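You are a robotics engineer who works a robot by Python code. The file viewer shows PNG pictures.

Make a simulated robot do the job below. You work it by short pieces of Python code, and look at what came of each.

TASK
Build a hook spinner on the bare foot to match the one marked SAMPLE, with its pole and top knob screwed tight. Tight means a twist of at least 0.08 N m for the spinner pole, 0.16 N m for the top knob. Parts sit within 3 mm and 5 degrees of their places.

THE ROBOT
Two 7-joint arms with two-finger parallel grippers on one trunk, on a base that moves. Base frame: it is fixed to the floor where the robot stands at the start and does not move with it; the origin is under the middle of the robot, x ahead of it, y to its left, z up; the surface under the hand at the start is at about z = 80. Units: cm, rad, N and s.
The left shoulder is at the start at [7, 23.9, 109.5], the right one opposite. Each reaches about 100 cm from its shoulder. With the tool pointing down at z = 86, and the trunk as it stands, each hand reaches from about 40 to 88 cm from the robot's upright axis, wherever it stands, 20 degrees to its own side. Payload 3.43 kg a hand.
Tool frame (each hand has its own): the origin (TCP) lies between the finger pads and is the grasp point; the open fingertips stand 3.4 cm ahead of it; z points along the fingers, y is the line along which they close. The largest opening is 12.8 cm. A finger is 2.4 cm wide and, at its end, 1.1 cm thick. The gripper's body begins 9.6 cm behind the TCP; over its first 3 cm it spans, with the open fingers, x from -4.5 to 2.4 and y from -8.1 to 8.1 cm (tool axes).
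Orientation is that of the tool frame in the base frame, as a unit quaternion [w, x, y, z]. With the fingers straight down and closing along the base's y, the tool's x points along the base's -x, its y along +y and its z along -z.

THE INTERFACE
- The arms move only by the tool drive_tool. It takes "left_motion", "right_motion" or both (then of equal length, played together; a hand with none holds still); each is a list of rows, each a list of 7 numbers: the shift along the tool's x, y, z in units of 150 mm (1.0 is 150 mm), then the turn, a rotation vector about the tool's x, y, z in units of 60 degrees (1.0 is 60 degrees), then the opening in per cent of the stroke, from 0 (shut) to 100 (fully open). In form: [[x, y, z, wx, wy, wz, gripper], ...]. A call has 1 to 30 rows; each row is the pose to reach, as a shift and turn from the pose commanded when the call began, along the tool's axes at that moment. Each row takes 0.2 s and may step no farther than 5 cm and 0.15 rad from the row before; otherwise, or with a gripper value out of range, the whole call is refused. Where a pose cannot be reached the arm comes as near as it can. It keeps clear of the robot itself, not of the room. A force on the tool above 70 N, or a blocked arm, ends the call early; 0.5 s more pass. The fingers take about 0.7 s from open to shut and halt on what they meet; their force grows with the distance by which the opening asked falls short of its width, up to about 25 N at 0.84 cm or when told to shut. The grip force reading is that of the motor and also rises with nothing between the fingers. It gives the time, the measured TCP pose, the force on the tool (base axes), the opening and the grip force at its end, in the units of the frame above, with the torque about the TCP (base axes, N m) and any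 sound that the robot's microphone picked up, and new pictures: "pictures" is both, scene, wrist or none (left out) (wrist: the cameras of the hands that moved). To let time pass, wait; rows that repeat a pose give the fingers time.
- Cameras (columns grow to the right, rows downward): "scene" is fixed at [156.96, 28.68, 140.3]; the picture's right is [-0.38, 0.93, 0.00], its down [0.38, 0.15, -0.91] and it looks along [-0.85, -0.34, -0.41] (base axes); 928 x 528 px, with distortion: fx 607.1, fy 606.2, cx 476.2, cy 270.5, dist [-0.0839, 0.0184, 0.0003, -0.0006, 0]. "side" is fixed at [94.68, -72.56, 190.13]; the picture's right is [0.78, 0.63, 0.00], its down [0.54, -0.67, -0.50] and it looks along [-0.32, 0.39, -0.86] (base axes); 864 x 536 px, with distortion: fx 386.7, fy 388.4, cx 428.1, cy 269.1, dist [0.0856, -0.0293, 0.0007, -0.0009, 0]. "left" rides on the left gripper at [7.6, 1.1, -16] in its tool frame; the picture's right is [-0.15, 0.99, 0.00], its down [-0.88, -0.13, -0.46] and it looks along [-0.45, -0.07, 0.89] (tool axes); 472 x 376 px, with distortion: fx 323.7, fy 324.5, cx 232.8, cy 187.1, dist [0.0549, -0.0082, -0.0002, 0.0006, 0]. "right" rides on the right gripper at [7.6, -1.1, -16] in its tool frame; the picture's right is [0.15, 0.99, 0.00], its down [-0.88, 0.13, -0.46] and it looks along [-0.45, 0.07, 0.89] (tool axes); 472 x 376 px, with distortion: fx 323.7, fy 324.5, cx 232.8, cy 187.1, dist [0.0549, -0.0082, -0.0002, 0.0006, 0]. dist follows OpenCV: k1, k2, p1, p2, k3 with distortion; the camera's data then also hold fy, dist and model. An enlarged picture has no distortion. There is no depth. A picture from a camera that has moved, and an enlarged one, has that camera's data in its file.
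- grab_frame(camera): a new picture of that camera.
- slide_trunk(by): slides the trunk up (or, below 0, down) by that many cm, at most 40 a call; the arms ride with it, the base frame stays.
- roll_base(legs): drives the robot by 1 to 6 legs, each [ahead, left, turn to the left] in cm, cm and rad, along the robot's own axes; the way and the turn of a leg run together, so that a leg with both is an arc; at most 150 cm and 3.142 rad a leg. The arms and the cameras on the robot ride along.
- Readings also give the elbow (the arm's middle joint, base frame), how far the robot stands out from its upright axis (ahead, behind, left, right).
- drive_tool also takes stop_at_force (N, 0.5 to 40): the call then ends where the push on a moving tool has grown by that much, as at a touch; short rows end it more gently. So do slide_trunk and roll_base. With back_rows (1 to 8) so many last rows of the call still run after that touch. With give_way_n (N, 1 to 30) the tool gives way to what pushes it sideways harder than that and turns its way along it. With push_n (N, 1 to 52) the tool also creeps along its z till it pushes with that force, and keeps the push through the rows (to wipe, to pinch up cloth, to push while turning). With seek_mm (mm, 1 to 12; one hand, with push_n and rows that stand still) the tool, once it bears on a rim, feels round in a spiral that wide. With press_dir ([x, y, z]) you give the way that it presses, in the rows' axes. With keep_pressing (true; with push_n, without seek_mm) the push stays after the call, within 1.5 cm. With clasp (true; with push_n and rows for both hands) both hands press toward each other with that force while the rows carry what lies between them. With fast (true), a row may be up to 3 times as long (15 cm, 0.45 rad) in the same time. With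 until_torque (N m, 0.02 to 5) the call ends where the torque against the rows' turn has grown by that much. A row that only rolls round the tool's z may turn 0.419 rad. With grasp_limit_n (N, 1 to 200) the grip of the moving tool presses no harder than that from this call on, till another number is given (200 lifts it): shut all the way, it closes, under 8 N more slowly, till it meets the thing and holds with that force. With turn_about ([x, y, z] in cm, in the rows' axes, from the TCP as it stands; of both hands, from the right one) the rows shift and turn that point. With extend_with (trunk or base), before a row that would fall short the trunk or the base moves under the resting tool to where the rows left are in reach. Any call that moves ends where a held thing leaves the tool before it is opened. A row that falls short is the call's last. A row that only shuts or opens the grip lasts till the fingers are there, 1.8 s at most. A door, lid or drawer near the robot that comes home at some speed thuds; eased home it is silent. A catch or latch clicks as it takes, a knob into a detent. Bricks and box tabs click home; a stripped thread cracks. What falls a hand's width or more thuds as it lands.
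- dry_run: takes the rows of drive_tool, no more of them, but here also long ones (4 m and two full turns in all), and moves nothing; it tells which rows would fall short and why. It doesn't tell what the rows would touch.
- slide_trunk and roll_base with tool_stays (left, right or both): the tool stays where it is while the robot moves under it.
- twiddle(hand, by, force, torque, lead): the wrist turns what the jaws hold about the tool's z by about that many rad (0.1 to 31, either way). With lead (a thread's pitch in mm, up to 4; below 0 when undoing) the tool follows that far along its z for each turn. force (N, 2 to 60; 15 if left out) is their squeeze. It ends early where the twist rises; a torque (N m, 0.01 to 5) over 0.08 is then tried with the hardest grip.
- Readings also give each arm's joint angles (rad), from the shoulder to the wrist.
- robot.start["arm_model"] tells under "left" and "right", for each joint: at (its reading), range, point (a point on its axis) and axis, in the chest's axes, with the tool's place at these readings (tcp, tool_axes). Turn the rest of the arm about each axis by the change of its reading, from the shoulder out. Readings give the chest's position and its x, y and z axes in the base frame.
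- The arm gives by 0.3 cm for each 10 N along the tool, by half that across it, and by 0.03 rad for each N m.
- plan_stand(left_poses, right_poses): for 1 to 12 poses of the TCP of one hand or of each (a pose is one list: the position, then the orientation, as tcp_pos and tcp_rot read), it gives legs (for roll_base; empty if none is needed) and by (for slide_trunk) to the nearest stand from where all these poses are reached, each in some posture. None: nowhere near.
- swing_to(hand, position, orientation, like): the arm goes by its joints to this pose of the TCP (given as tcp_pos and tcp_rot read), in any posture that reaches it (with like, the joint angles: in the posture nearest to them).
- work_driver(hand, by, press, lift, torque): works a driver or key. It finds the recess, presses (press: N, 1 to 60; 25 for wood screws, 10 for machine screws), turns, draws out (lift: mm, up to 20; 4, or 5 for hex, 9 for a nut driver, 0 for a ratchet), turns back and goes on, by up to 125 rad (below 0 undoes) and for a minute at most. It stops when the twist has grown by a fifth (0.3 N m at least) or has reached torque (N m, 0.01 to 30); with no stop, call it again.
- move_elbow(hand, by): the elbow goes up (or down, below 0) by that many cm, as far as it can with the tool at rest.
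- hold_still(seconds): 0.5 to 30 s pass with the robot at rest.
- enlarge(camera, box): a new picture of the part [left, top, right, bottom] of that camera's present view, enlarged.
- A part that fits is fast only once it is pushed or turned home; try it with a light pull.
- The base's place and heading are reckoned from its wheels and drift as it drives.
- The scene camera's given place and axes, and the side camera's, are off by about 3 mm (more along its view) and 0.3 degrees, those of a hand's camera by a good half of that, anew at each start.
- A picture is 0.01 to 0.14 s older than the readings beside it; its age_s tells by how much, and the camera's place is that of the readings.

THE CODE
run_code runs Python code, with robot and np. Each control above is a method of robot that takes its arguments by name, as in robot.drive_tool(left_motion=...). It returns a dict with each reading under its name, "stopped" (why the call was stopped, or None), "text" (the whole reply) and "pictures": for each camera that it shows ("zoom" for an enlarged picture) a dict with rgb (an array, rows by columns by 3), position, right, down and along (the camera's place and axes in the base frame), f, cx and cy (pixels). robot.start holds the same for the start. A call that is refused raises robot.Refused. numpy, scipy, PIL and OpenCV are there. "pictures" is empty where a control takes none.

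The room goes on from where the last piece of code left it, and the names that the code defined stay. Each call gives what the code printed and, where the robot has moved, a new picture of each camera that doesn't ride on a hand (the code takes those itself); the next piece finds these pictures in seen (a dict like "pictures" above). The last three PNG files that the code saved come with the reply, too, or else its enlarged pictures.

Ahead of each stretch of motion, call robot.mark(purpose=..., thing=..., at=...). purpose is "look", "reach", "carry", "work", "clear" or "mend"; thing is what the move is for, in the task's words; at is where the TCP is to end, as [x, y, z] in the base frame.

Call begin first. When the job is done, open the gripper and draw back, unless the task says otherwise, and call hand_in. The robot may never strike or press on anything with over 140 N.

Request:
begin()

```text
The code runs in /workdir/runs/start0.
time_s: 0.0
left_tcp_pos: [59.16, 24.0, 109.68]
left_tcp_rot: [-0.001, -0.001, 1.0, 0.0]
left_wrist_force: [-0.5, 0.0, 0.3]
left_wrist_torque: [0.03, 0.02, 0.01]
left_grip_width: 12.8
left_grip_force: 0.1
left_joint angles: [1.799, 0.684, -1.25, 1.653, -1.339, 2.011, -2.091]
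left_elbow: [41.12, 48.43, 118.46]
right_tcp_pos: [45.33, -26.0, 109.47]
right_tcp_rot: [-0.001, 0.0, 1.0, -0.001]
right_wrist_force: [0.2, -0.3, -0.4]
right_wrist_torque: [0.03, 0.01, -0.01]
right_grip_width: 12.8
right_grip_force: 0.0
right_joint angles: [1.799, 0.866, -1.126, 2.093, -1.1, 2.009, -1.775]
right_elbow: [36.12, -54.65, 117.76]
trunk travel left (down, up): [-57.5, 36.5]
robot x, y, heading: [-0.01, -0.07, -0.0]
stands out: [64.8, 29.9, 56.9, 62.7]
chest position: [0.38, -0.14, 109.39]
chest axes: [[1.0, 0.0, -0.004], [0.0, 1.0, 0.0002], [0.004, -0.0002, 1.0]]
at 0 s; pictures: scene, side
```

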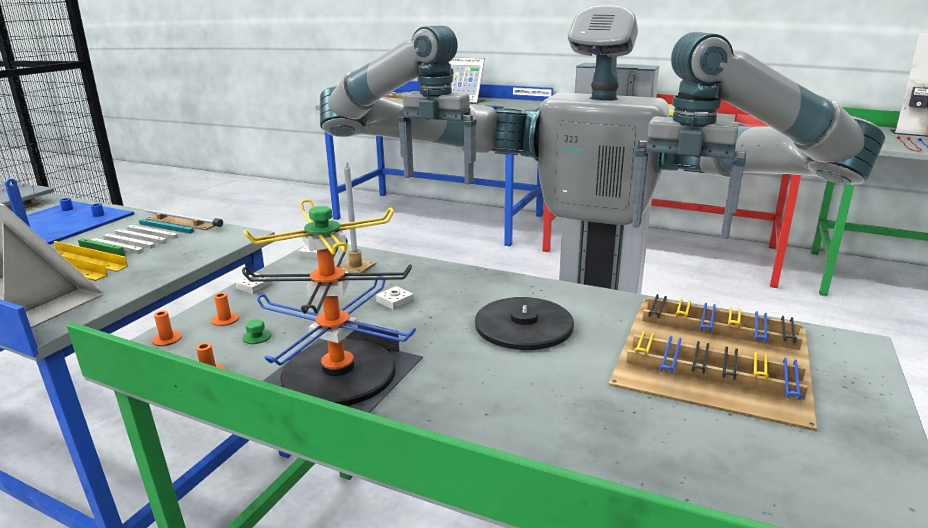

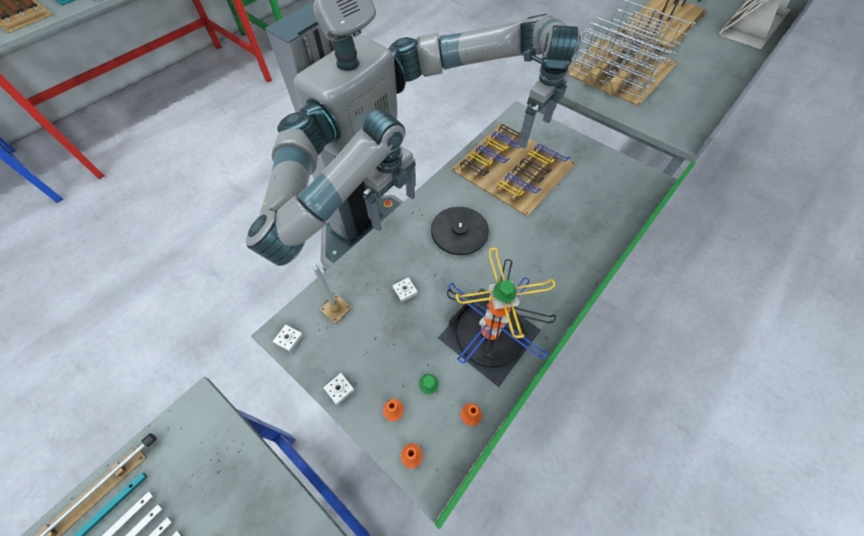

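```python
print(robot.start.keys())
for k,v in robot.start.items():
    if k not in ('pictures','text'): print(k, v)
for k,v in robot.start['pictures'].items():
    print(k,{a:b for a,b in v.items() if a!='rgb'})
r=robot.enlarge(camera='scene',box=[230,150,430,410])
print(r['text'])
print({a:b for a,b in r['pictures']['zoom'].items() if a!='rgb'}, r['pictures']['zoom']['rgb'].shape)
r=robot.enlarge(camera='side',box=[430,230,570,390])
r=robot.enlarge(camera='scene',box=[600,280,830,440])
```

```text
dict_keys(['stopped', 'text', 'time_s', 'left_tcp_pos', 'left_tcp_rot', 'left_wrist_force', 'left_wrist_torque', 'left_grip_width', 'left_grip_force', 'left_joint angles', 'left_elbow', 'right_tcp_pos', 'right_tcp_rot', 'right_wrist_force', 'right_wrist_torque', 'right_grip_width', 'right_grip_force', 'right_joint angles', 'right_elbow', 'trunk travel left (down, up)', 'robot x, y, heading', 'stands out', 'chest position', 'chest axes', 'pictures', 'arm_model'])
stopped None
time_s 0.0
left_tcp_pos [59.16, 24.0, 109.68]
left_tcp_rot [-0.001, -0.001, 1.0, 0.0]
left_wrist_force [-0.5, 0.0, 0.3]
left_wrist_torque [0.03, 0.02, 0.01]
left_grip_width 12.8
left_grip_force 0.1
left_joint angles [1.799, 0.684, -1.25, 1.653, -1.339, 2.011, -2.091]
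left_elbow [41.12, 48.43, 118.46]
right_tcp_pos [45.33, -26.0, 109.47]
right_tcp_rot [-0.001, 0.0, 1.0, -0.001]
right_wrist_force [0.2, -0.3, -0.4]
right_wrist_torque [0.03, 0.01, -0.01]
right_grip_width 12.8
right_grip_force 0.0
right_joint angles [1.799, 0.866, -1.126, 2.093, -1.1, 2.009, -1.775]
right_elbow [36.12, -54.65, 117.76]
trunk travel left (down, up) [-57.5, 36.5]
robot x, y, heading [-0.01, -0.07, -0.0]
stands out [64.8, 29.9, 56.9, 62.7]
chest position [0.38, -0.14, 109.39]
chest axes [[1.0, 0.0, -0.004], [0.0, 1.0, 0.0002], [0.004, -0.0002, 1.0]]
arm_model {'left': {'at': [1.79909, 0.68504, -1.24966, 1.6537, -1.33779, 2.01079, -2.0909], 'range': [[-1.15192, 2.96706], [-0.40143, 2.56563], [-2.56563, 2.56563], [0.03491, 2.51327], [-2.86234, 2.86234], [-2.00713, 2.00713], [-3.00197, 3.00197]], 'point': [[6.56, 16.35, 0.06], [6.56, 23.97, 0.06], [16.25, 32.1, 2.35], [40.51, 48.67, 9.15], [47.92, 42.08, 14.47], [58.16, 24.12, 24.29], [58.2, 24.12, 18.79]], 'axis': [[0.0, -1.0, 0.0002], [-0.2303, 0.0002, 0.9731], [-0.7536, -0.6327, -0.1782], [0.4128, -0.2446, -0.8774], [-0.4474, 0.7846, -0.4292], [0.8672, 0.4979, 0.0061], [-0.0071, 0.0001, 1.0]], 'slides': [False, False, False, False, False, False, False], 'tcp': [58.33, 24.12, 0.69], 'tool_axes': [[-1.0, -0.001, -0.0071], [-0.001, 1.0, -0.0001], [0.0071, -0.0001, -1.0]]}, 'right': {'at': [1.79891, 0.86533, -1.12644, 2.0923, -1.10043, 2.00905, -1.77448], 'range': [[-1.15192, 2.96706], [-0.40143, 2.56563], [-2.56563, 2.56563], [0.03491, 2.51327], [-2.86234, 2.86234], [-2.00713, 2.00713], [-3.00197, 3.00197]], 'point': [[6.56, -16.31, 0.07], [6.56, -23.92, 0.07], [14.67, -33.71, 1.99], [35.45, -54.63, 8.34], [40.1, -46.27, 14.28], [44.22, -25.97, 24.02], [44.26, -25.98, 18.52]], 'axis': [[0.0, -1.0, 0.0002], [0.23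, -0.0002, -0.9732], [0.631, -0.7613, 0.1493], [-0.5261, -0.2785, 0.8035], [0.18, 0.8869, 0.4254], [-0.9793, 0.2022, -0.0071], [0.0071, -0.0004, -1.0]], 'slides': [False, False, False, False, False, False, False], 'tcp': [44.39, -25.98, 0.42], 'tool_axes': [[-1.0, -0.0001, -0.0071], [-0.0001, 1.0, -0.0004], [0.0071, -0.0004, -1.0]]}}
scene {'position': array([156.96,  28.68, 140.3 ]), 'right': array([-0.3776,  0.926 ,  0.    ]), 'down': array([ 0.3777,  0.1541, -0.913 ]), 'along': array([-0.8454, -0.3448, -0.4079]), 'f': 607.1, 'cx': 476.2, 'cy': 270.5, 'fy': 606.2, 'dist': array([-0.0839,  0.0184,  0.0003, -0.0006,  0.    ]), 'model': 'radial', 'age_s': 0.019}
right {'position': array([ 37.8 , -27.11, 125.45]), 'right': array([-1.459e-01,  9.893e-01, -7.000e-04]), 'down': array([0.8817, 0.1304, 0.4534]), 'along': array([ 0.4487,  0.0655, -0.8912]), 'f': 323.7, 'cx': 232.8, 'cy': 187.1, 'fy': 324.5, 'dist': array([ 0.0549, -0.0082, -0.0002,  0.0006,  0.    ]), 'model': 'radial', 'age_s': 0.035}
left {'position': array([ 51.67,  25.23, 125.67]), 'right': array([0.1462, 0.9893, 0.001 ]), 'down': array([ 0.8813, -0.1307,  0.4542]), 'along': array([ 0.4493, -0.0655, -0.891 ]), 'f': 323.7, 'cx': 232.8, 'cy': 187.1, 'fy': 324.5, 'dist': array([ 0.0549, -0.0082, -0.0002,  0.0006,  0.    ]), 'model': 'radial', 'age_s': 0.037}
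side {'position': array([ 94.68, -72.56, 190.13]), 'right': array([0.7764, 0.6303, 0.    ]), 'down': array([ 0.5444, -0.6707, -0.5038]), 'along': array([-0.3175,  0.3911, -0.8638]), 'f': 386.7, 'cx': 428.1, 'cy': 269.1, 'fy': 388.4, 'dist': array([ 0.0856, -0.0293,  0.0007, -0.0009,  0.    ]), 'model': 'radial', 'age_s': 0.048}
1.98 times; it has an f, cx and cy of its own
{'position': array([156.96,  28.68, 140.3 ]), 'right': array([-0.3776,  0.926 ,  0.    ]), 'down': array([ 0.3777,  0.1541, -0.913 ]), 'along': array([-0.8454, -0.3448, -0.4079]), 'f': 1202.6, 'cx': 757.7, 'cy': 243.1, 'age_s': 0.019} (525, 928, 3)
at 0 s; pictures: 002_zoom.png, 003_zoom.png, 004_zoom.png
```

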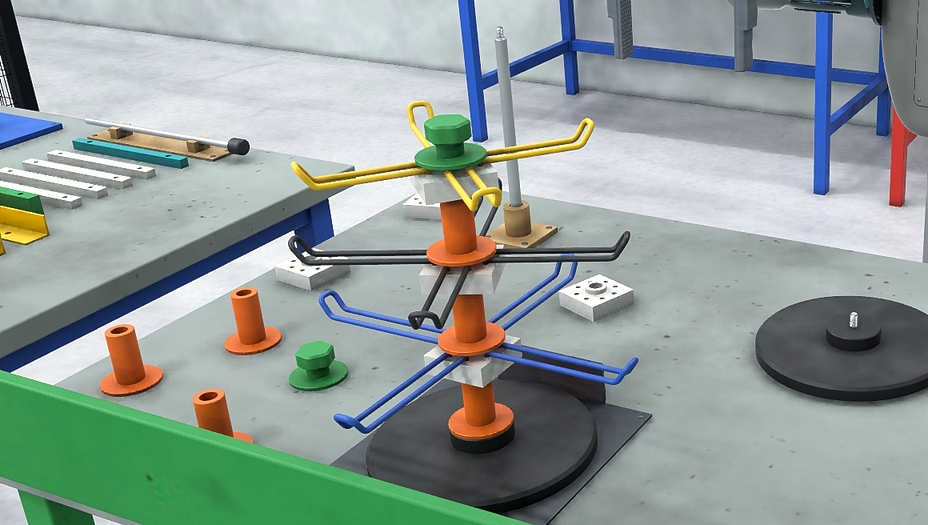

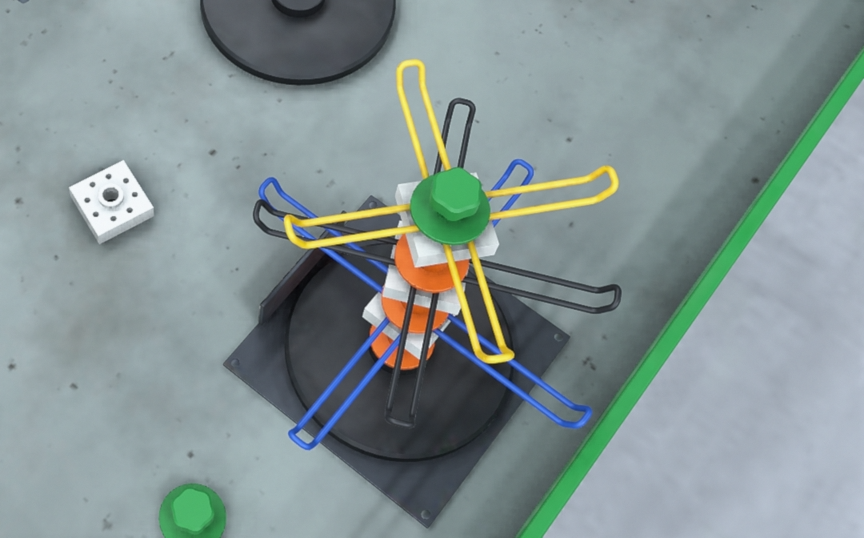

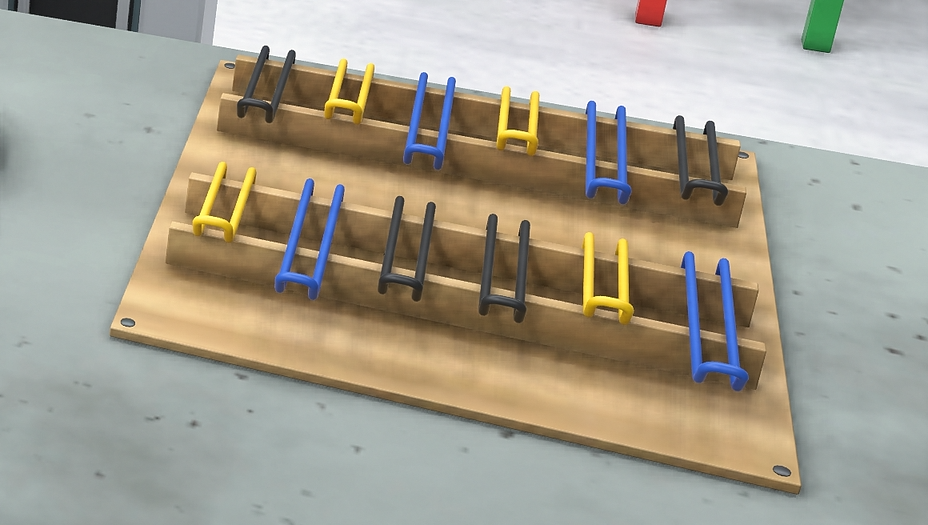

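```python
from PIL import Image
import cv2
def save(p,name,scale=1):
    im=Image.fromarray(np.asarray(p['rgb']).astype(np.uint8))
    if scale!=1: im=im.resize((int(im.width*scale),int(im.height*scale)),Image.LANCZOS)
    im.save(name)
rl=robot.grab_frame(camera='left'); rr=robot.grab_frame(camera='right')
save(rl['pictures']['left'],'l0.png',2); save(rr['pictures']['right'],'r0.png',2)
r=robot.enlarge(camera='side',box=[250,250,450,480]); save(r['pictures']['zoom'],'z.png')
```

```text
at 0 s; pictures: l0.png, r0.png, z.png
```

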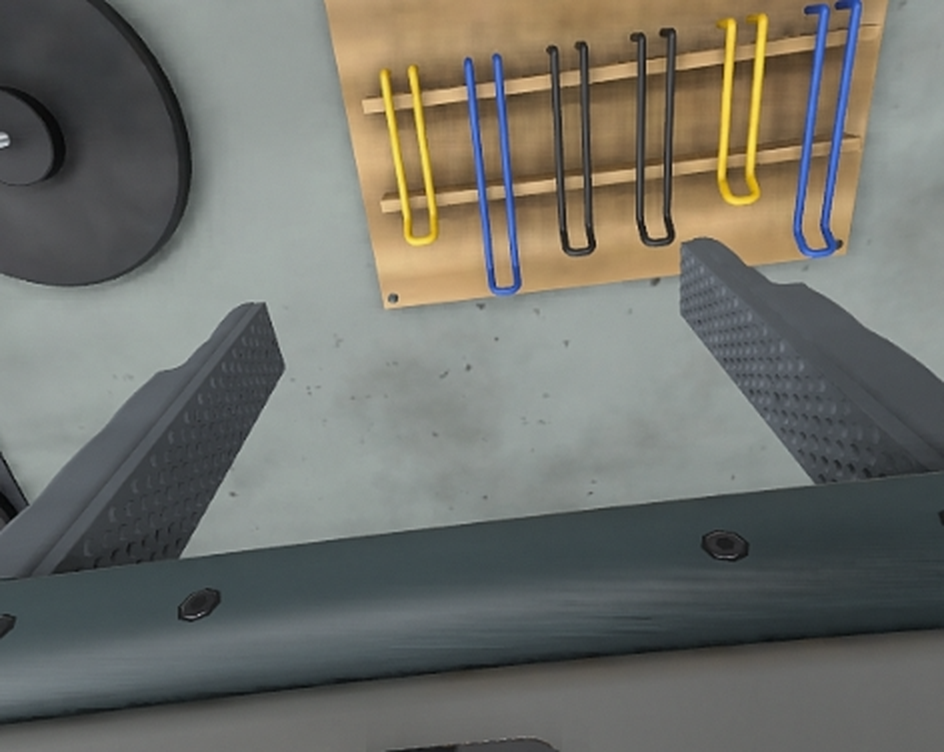

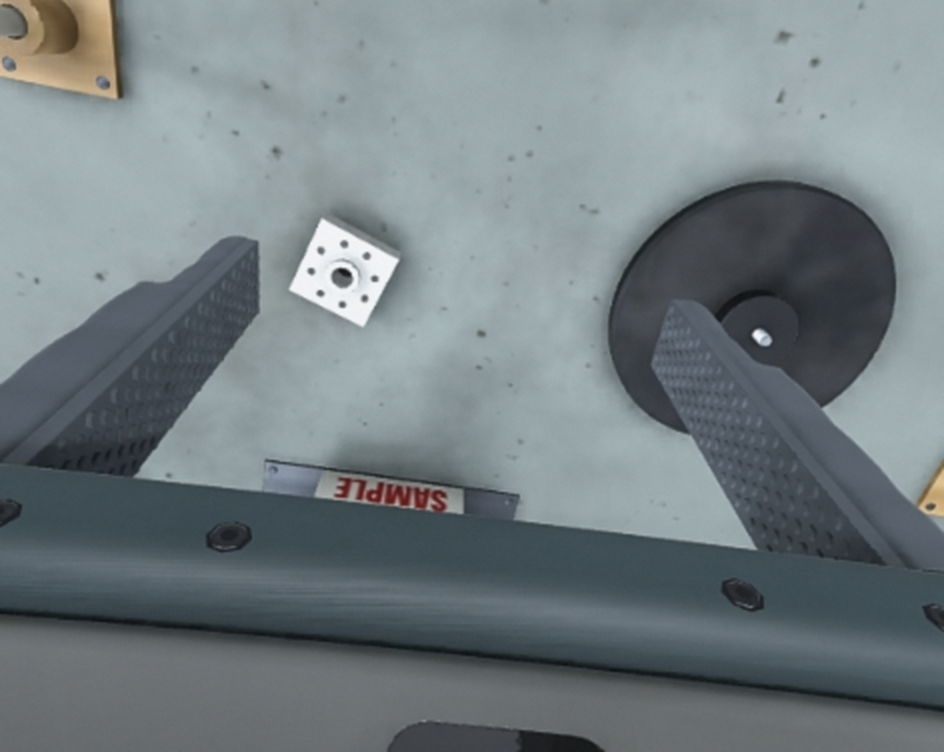

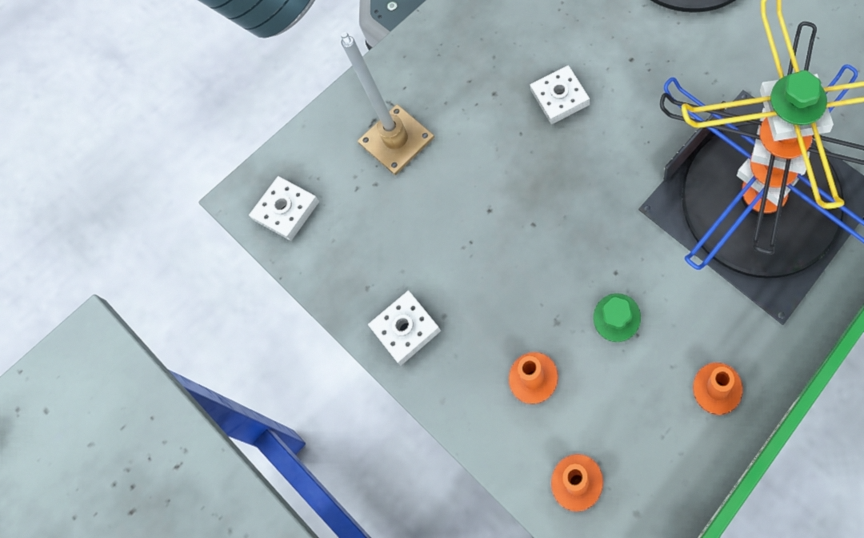

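```python
from scipy.spatial.transform import Rotation as Rot
from scipy.optimize import least_squares
Z={}
def zoom(cam,box,name=None):
    r=robot.enlarge(camera=cam,box=list(box)); p=r['pictures']['zoom']
    if name: Z[name]=p; save(p,name+'.png')
    return p
def ray(p,u,v):
    fy=p.get('fy',p['f'])
    if 'dist' in p and p['dist'] is not None:
        K=np.array([[p['f'],0,p['cx']],[0,fy,p['cy']],[0,0,1.]])
        x,y=cv2.undistortPoints(np.array([[[u,v]]],float),K,np.array(p['dist'],float))[0,0]
    else:
        x,y=(u-p['cx'])/p['f'],(v-p['cy'])/fy
    d=np.array(p['along'])+x*np.array(p['right'])+y*np.array(p['down'])
    return np.array(p['position'],float),d/np.linalg.norm(d)
def proj(p,X):
    X=np.atleast_2d(np.array(X,float))-np.array(p['position'])
    z=X@np.array(p['along']); x=X@np.array(p['right'])/z; y=X@np.array(p['down'])/z
    if 'dist' in p and p['dist'] is not None:
        k1,k2,p1,p2,k3=p['dist']; r2=x*x+y*y; s=1+k1*r2+k2*r2*r2+k3*r2**3
        x,y=x*s+2*p1*x*y+p2*(r2+2*x*x), y*s+p1*(r2+2*y*y)+2*p2*x*y
    return np.c_[p['f']*x+p['cx'],p.get('fy',p['f'])*y+p['cy']]
def onz(p,u,v,z):
    o,d=ray(p,u,v); return o+d*(z-o[2])/d[2]
def tri(*obs):
    A=np.zeros((3,3));b=np.zeros(3)
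    for p,u,v in obs:
        o,d=ray(p,u,v); M=np.eye(3)-np.outer(d,d); A+=M;b+=M@o
    X=np.linalg.solve(A,b)
    res=[np.linalg.norm(np.cross(X-ray(p,u,v)[0],ray(p,u,v)[1])) for p,u,v in obs]
    return X,np.round(res,2)
np.set_printoptions(precision=3,suppress=True)
zoom('scene',[450,280,604,368],'sc_foot')
zoom('scene',[280,150,434,238],'sc_poletop')
zoom('scene',[280,225,434,313],'sc_polebot')
```

```text
at 0 s; pictures: sc_foot.png, sc_poletop.png, sc_polebot.png
```

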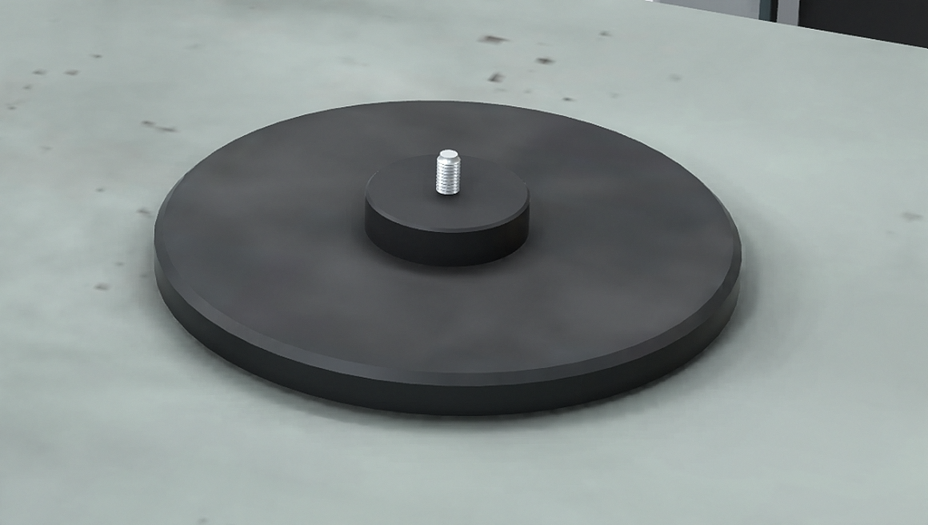

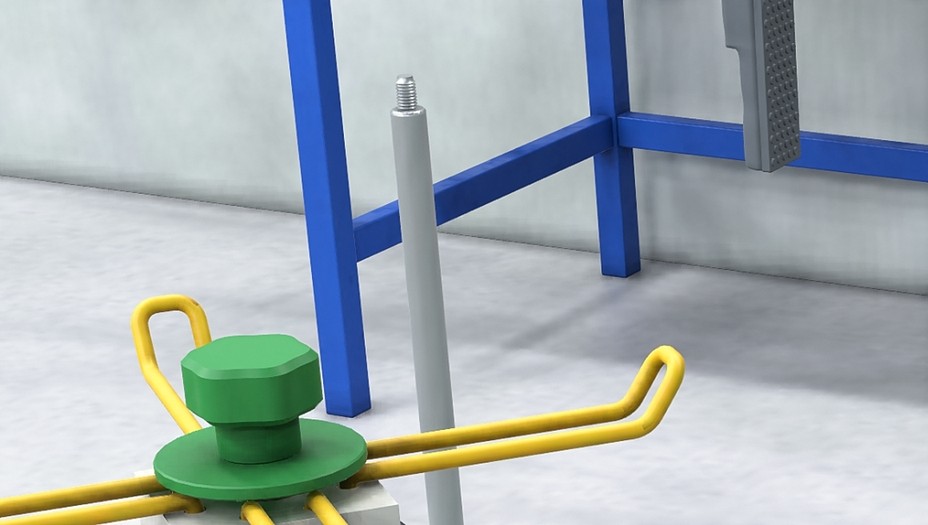

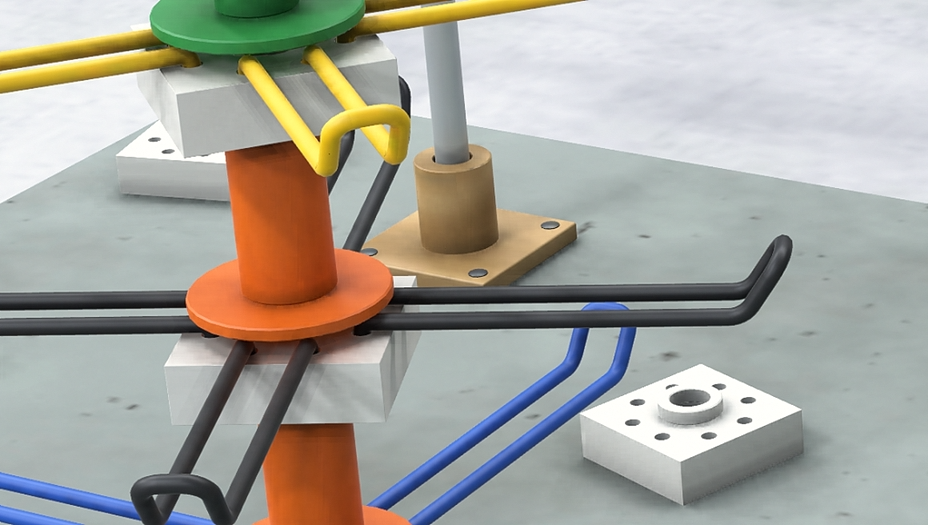

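```python
zoom('scene',[240,185,404,278],'sc_s_top')
zoom('scene',[240,235,424,339],'sc_s_mid')
zoom('scene',[250,290,434,394],'sc_s_bot')
```

```text
at 0 s; pictures: sc_s_top.png, sc_s_mid.png, sc_s_bot.png
```

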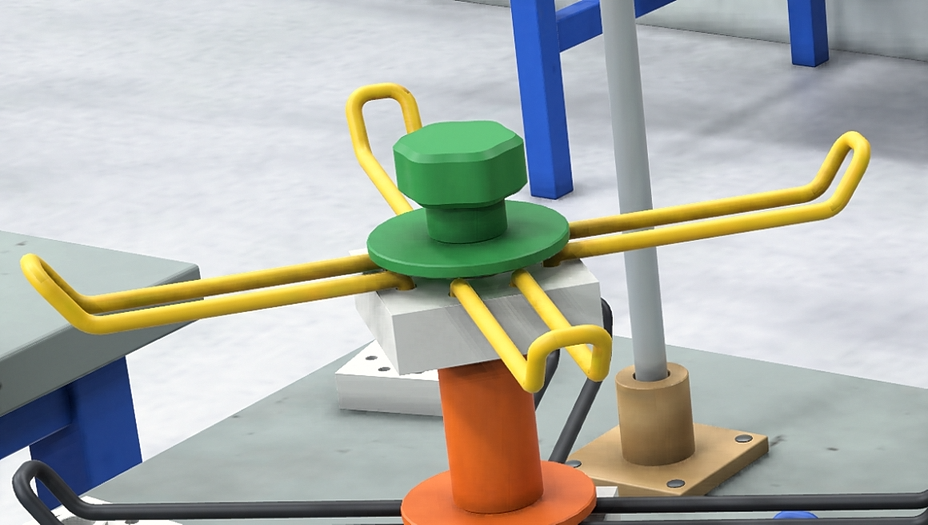

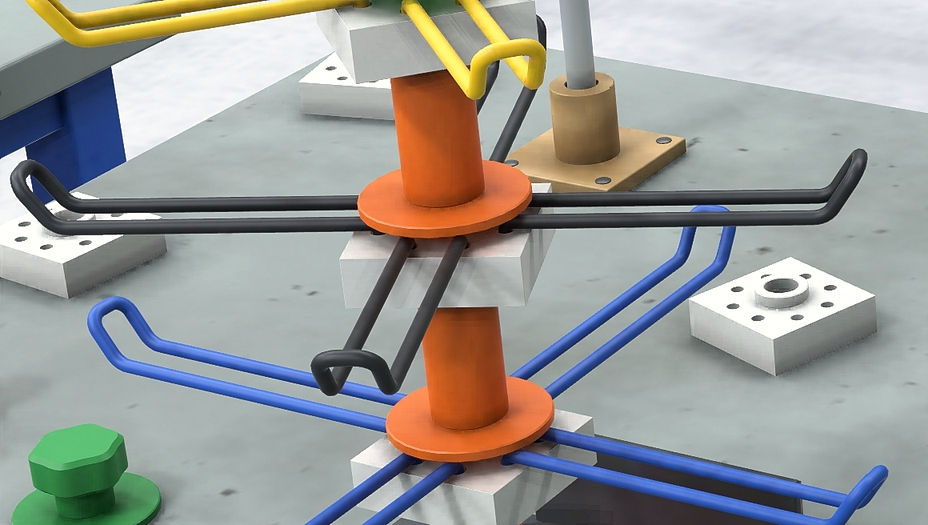

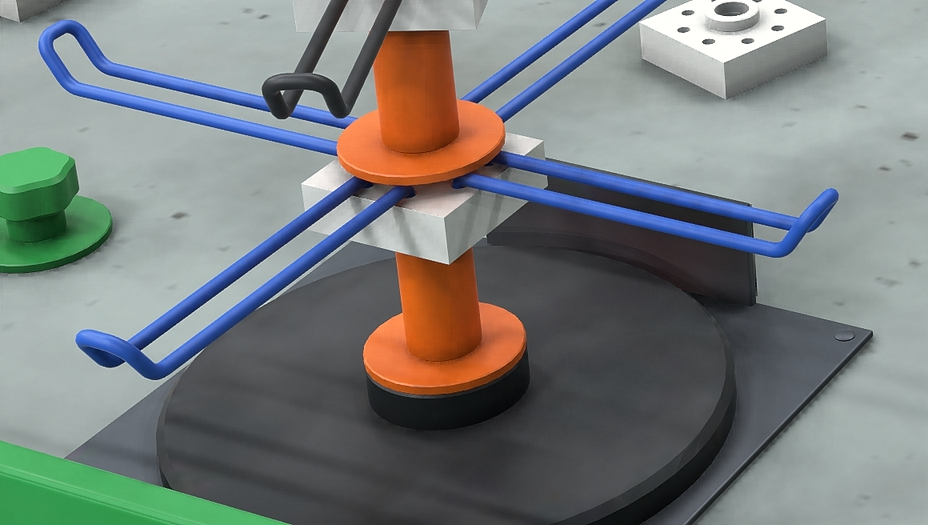

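```python
zoom('side',[390,190,534,280],'sd_foot')
zoom('side',[262,258,420,356],'sd_pole')
zoom('side',[320,365,490,475],'sd_parts')
```

```text
at 0 s; pictures: sd_foot.png, sd_pole.png, sd_parts.png
```

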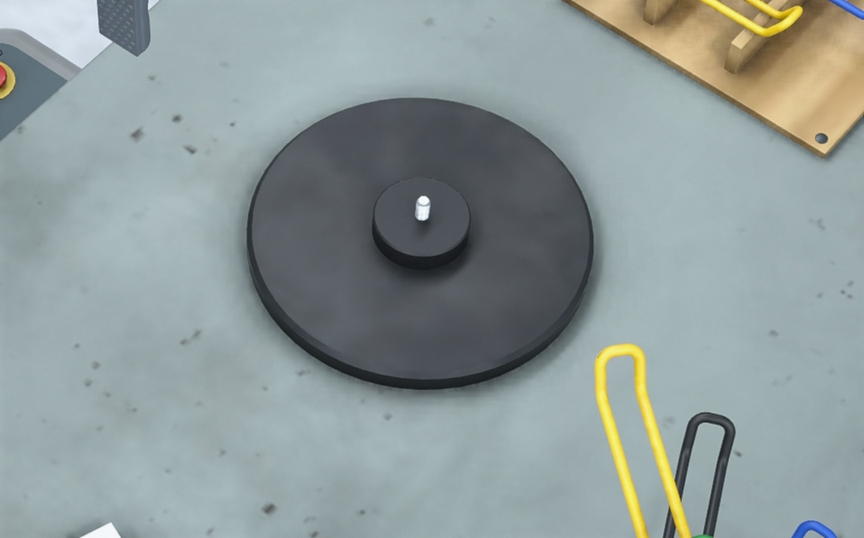

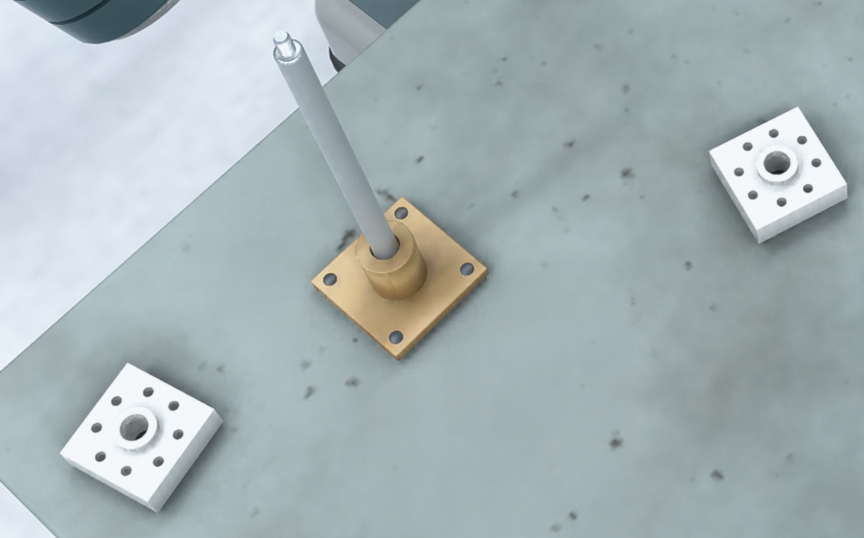

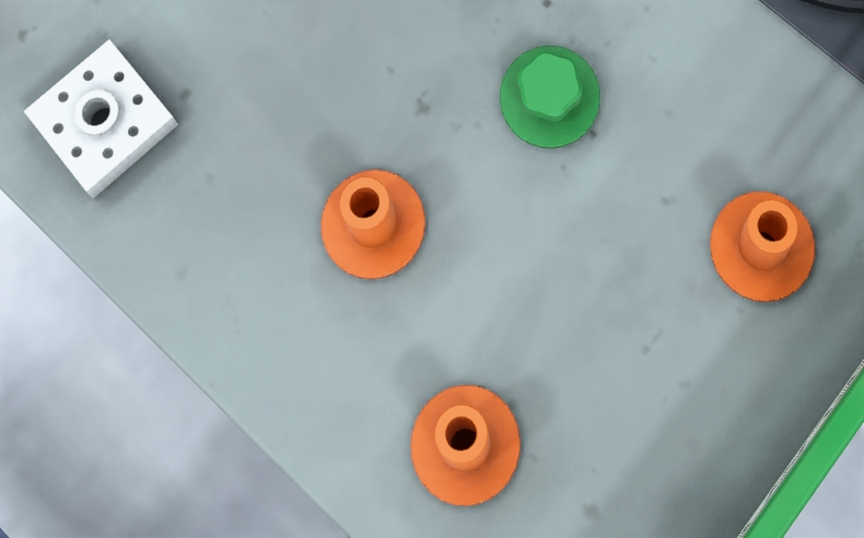

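```python
zoom('scene',[135,275,289,375],'sc_parts')
zoom('side',[440,120,590,215],'sd_rack')
zoom('scene',[620,285,760,365],'sc_rackL')
```

```text
at 0 s; pictures: sc_parts.png, sd_rack.png, sc_rackL.png
```

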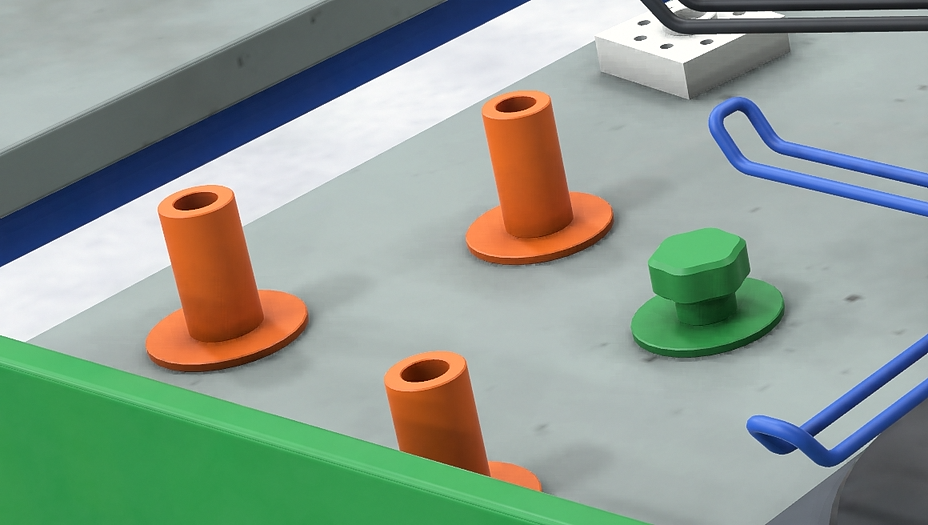

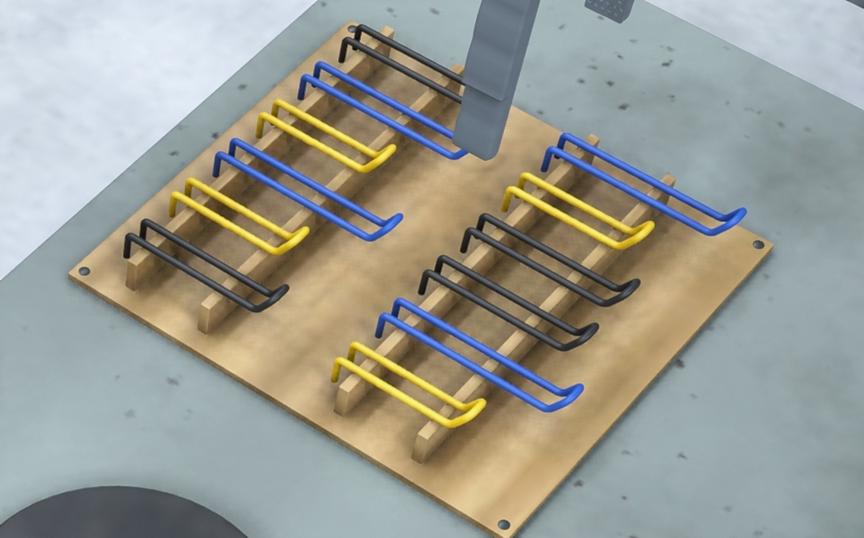

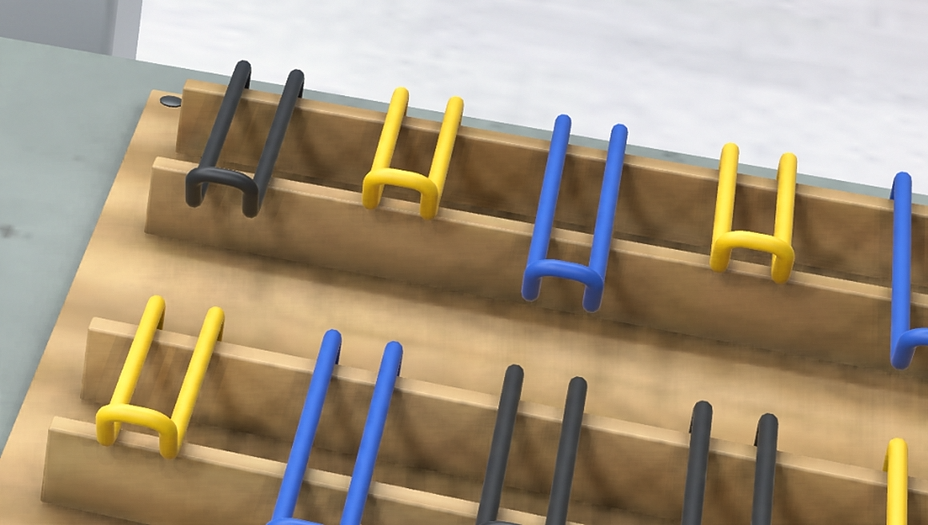

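```python
R0=rr['pictures']['right']; L0=rl['pictures']['left']
def T(name,*o):
    X,res=tri(*o); print(name,X,res); return X
T('stud top',(Z['sc_foot'],449,153),(Z['sd_foot'],423.5,200))
T('stud top3',(Z['sc_foot'],449,153),(Z['sd_foot'],423.5,200),(R0,765/2,340/2))
T('stud base',(Z['sc_foot'],448,191),(Z['sd_foot'],422,217))
T('pole tip',(Z['sc_poletop'],405,77),(Z['sd_pole'],281,37))
T('pole shoulder',(Z['sc_poletop'],408,111),(Z['sd_pole'],287,52))
T('holder top',(Z['sc_polebot'],452,158),(Z['sd_pole'],385,246))
T('holder screw',(Z['sc_polebot'],550,225),(Z['sd_pole'],401,213))
T('holder screw',(Z['sc_polebot'],478,273),(Z['sd_pole'],467,269))
T('hub1 bore top',(Z['sc_polebot'],690,398),(Z['sd_pole'],777,162),(R0,342/2,277/2))
T('hub1 bore top',(Z['sc_polebot'],690,398),(Z['sd_pole'],777,162))
T('hub1 c',(Z['sc_polebot'],681,461),(Z['sd_pole'],848,185))
T('hub1 c bottom',(Z['sc_polebot'],683,504),(Z['sd_pole'],846,198))
T('hub1 c',(Z['sc_polebot'],581,415),(Z['sd_pole'],757,231))
T('hub1 c',(Z['sc_polebot'],802,409),(Z['sd_pole'],798,107))
T('hub1 c',(Z['sc_polebot'],700,364),(Z['sd_pole'],710,151))
T('spA',(Z['sc_parts'],516,103),(Z['sd_parts'],365,202))
T('spB',(Z['sc_parts'],196,201),(Z['sd_parts'],461,432))
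T('spC',(Z['sc_parts'],425,371),(Z['sd_parts'],772,225))
T('spA fl',(Z['sc_parts'],539,226),(Z['sd_parts'],373,223))
T('spB fl',(Z['sc_parts'],227,328),(Z['sd_parts'],466,445))
T('knob top',(Z['sc_parts'],698,248),(Z['sd_parts'],550,84))
T('knob fl',(Z['sc_parts'],707,314),(Z['sd_parts'],550,95))
zoom('side',[450,250,560,370],'sd_sample')
zoom('right',[130,95,215,175],'r_hub')
zoom('left',[170,0,450,160],'l_rack')
```

```text
stud top [52.745 -3.412 83.837] [0.2 0.2]
stud top3 [52.92  -3.586 83.898] [0.38 0.05 0.34]
stud base [52.78  -3.427 82.354] [0.25 0.25]
pole tip [ 40.572 -51.417 106.045] [0.18 0.18]
pole shoulder [ 40.513 -51.455 104.668] [0.18 0.18]
holder top [ 40.581 -51.351  83.697] [0.21 0.21]
holder screw [ 37.907 -48.578  80.029] [0.23 0.23]
holder screw [ 43.342 -48.702  80.037] [0.22 0.22]
hub1 bore top [ 53.312 -33.301  81.866] [0.36 0.07 0.31]
hub1 bore top [ 53.134 -33.16   81.659] [0.17 0.17]
hub1 c [ 56.989 -31.48   81.14 ] [0.25 0.25]
hub1 c bottom [ 56.848 -31.553  79.331] [0.2 0.2]
hub1 c [ 54.83  -36.916  81.   ] [0.23 0.23]
hub1 c [ 51.479 -29.418  81.113] [0.22 0.22]
hub1 c [ 49.447 -34.837  81.11 ] [0.19 0.19]
spA [ 74.27  -62.368  85.125] [0.17 0.17]
spB [ 85.141 -67.514  85.066] [0.15 0.15]
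spC [ 91.314 -50.084  85.13 ] [0.11 0.11]
spA fl [ 74.272 -62.388  79.535] [0.15 0.15]
spB fl [ 85.197 -67.527  79.555] [0.19 0.19]
knob top [ 77.424 -51.082  82.469] [0.23 0.23]
knob fl [ 77.434 -51.055  79.622] [0.13 0.13]
at 0 s; pictures: sd_sample.png, r_hub.png, l_rack.png
```

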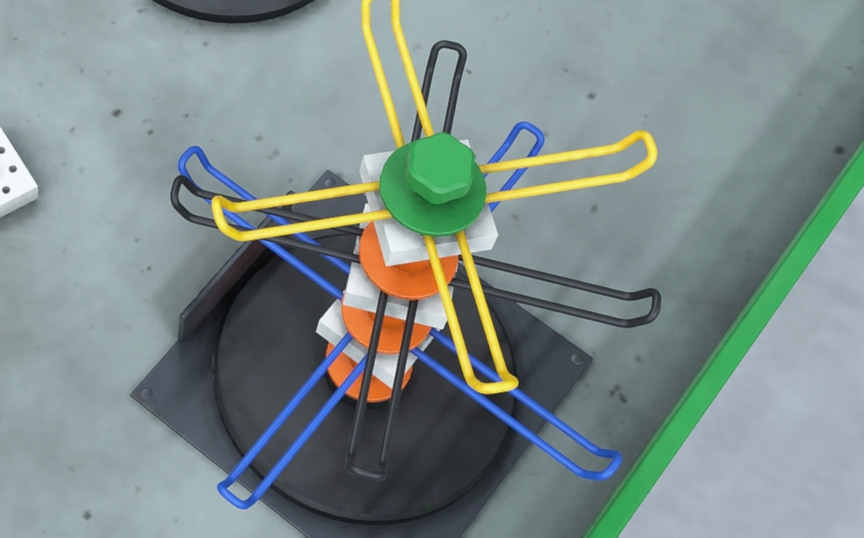

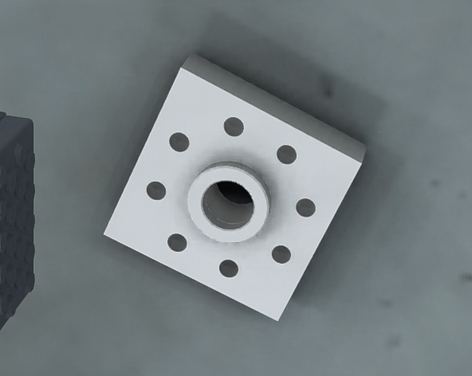

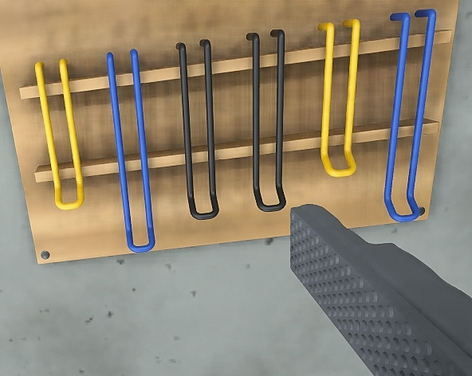

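```python
zoom('scene',[370,20,530,195],'sc_rgrip')
zoom('scene',[610,25,800,235],'sc_lgrip')
zoom('side',[490,10,600,160],'sd_lgrip')
```

```text
at 0 s; pictures: sc_rgrip.png, sc_lgrip.png, sd_lgrip.png
```

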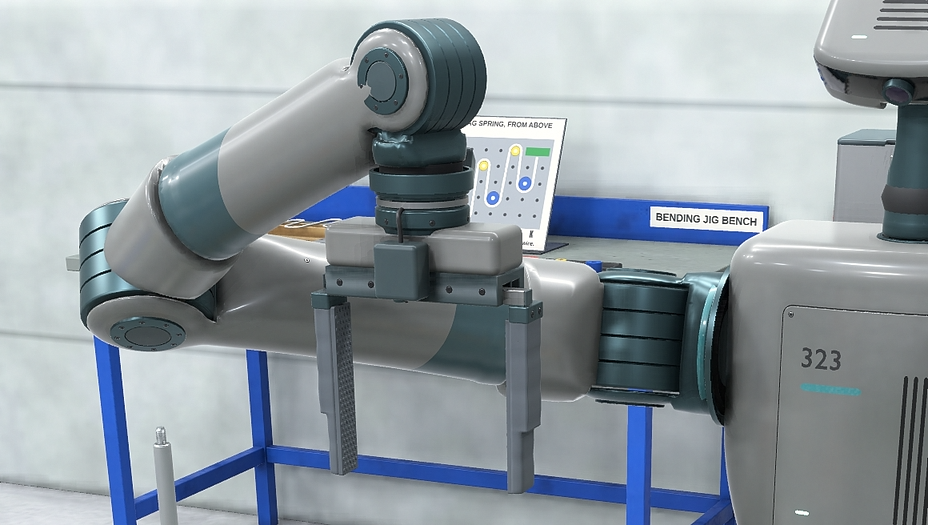

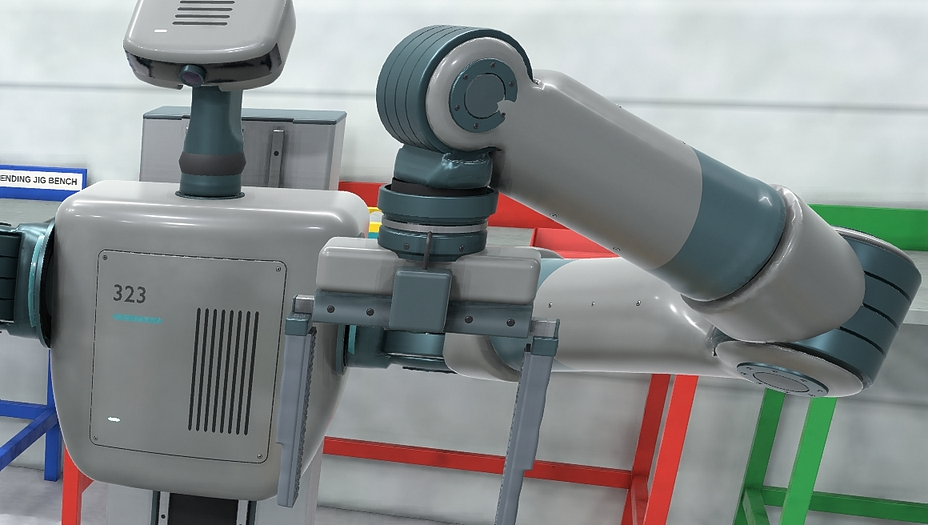

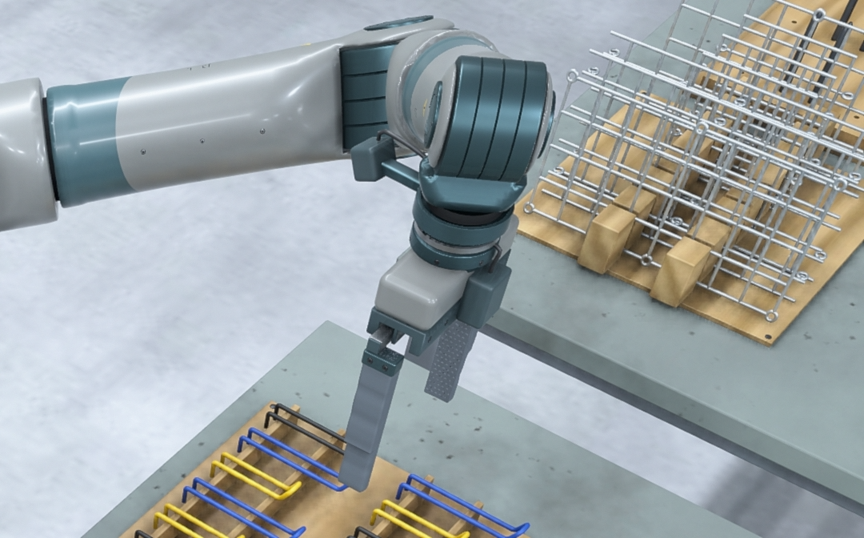

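```python
SZ={'scene':(928,528),'side':(864,536),'left':(472,376),'right':(472,376)}
def mosaic(cam,box,mag):
    # undistorted mosaic at magnification mag of a part of the view
    W,H=SZ[cam]; tw,th=W/mag,H/mag
    base=robot.grab_frame(camera=cam)['pictures'][cam]
    f=base['f']*mag
    tiles=[]
    xs=np.arange(box[0],box[2]-tw*0.15,tw*0.85); ys=np.arange(box[1],box[3]-th*0.15,th*0.85)
    for x in xs:
        for y in ys:
            x0=min(x,W-tw); y0=min(y,H-th)
            tiles.append(robot.enlarge(camera=cam,box=[int(x0),int(y0),int(x0+tw),int(y0+th)])['pictures']['zoom'])
    return tiles
def rect(tiles,xr,yr,z,res=0.05):
    if isinstance(tiles,dict): tiles=[tiles]
    xs=np.arange(xr[0],xr[1],res); ys=np.arange(yr[0],yr[1],res)
    X,Y=np.meshgrid(xs,ys,indexing='ij')  # rows: x, cols: y
    P=np.c_[X.ravel(),Y.ravel(),np.full(X.size,z)]
    out=np.zeros(X.shape+(3,),np.float32); wt=np.zeros(X.shape,np.float32)
    for p in tiles:
        uv=proj(p,P).astype(np.float32); u=uv[:,0].reshape(X.shape); v=uv[:,1].reshape(X.shape)
        h,w=p['rgb'].shape[:2]
        m=np.clip(np.minimum(np.minimum(u,w-1-u),np.minimum(v,h-1-v)),0,30)
        m=m*(((P-p['position'])@p['along']).reshape(X.shape)>1)
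        if m.max()<=0: continue
        out+=cv2.remap(np.asarray(p['rgb']).astype(np.float32),u,v,cv2.INTER_LINEAR)*m[...,None]; wt+=m
    return (out/np.maximum(wt,1e-6)[...,None]).clip(0,255).astype(np.uint8)
import time
t0=time.time()
M0={'scene':mosaic('scene',[130,240,900,480],4),'side':mosaic('side',[250,100,690,520],4),'left':mosaic('left',[0,0,472,290],2.5),'right':mosaic('right',[0,0,472,280],2.5)}
print(time.time()-t0,{k:len(v) for k,v in M0.items()})
XR,YR=(25,105),(-80,60)
RE={k:rect(v,XR,YR,79.4,0.08) for k,v in M0.items()}
Image.fromarray(RE['scene']).save('a.png');Image.fromarray(RE['side']).save('b.png');Image.fromarray(np.maximum(RE['left'],RE['right'])).save('c.png')
```

```text
41.45254349708557 {'scene': 8, 'side': 12, 'left': 9, 'right': 9}
at 0 s; pictures: a.png, b.png, c.png
```

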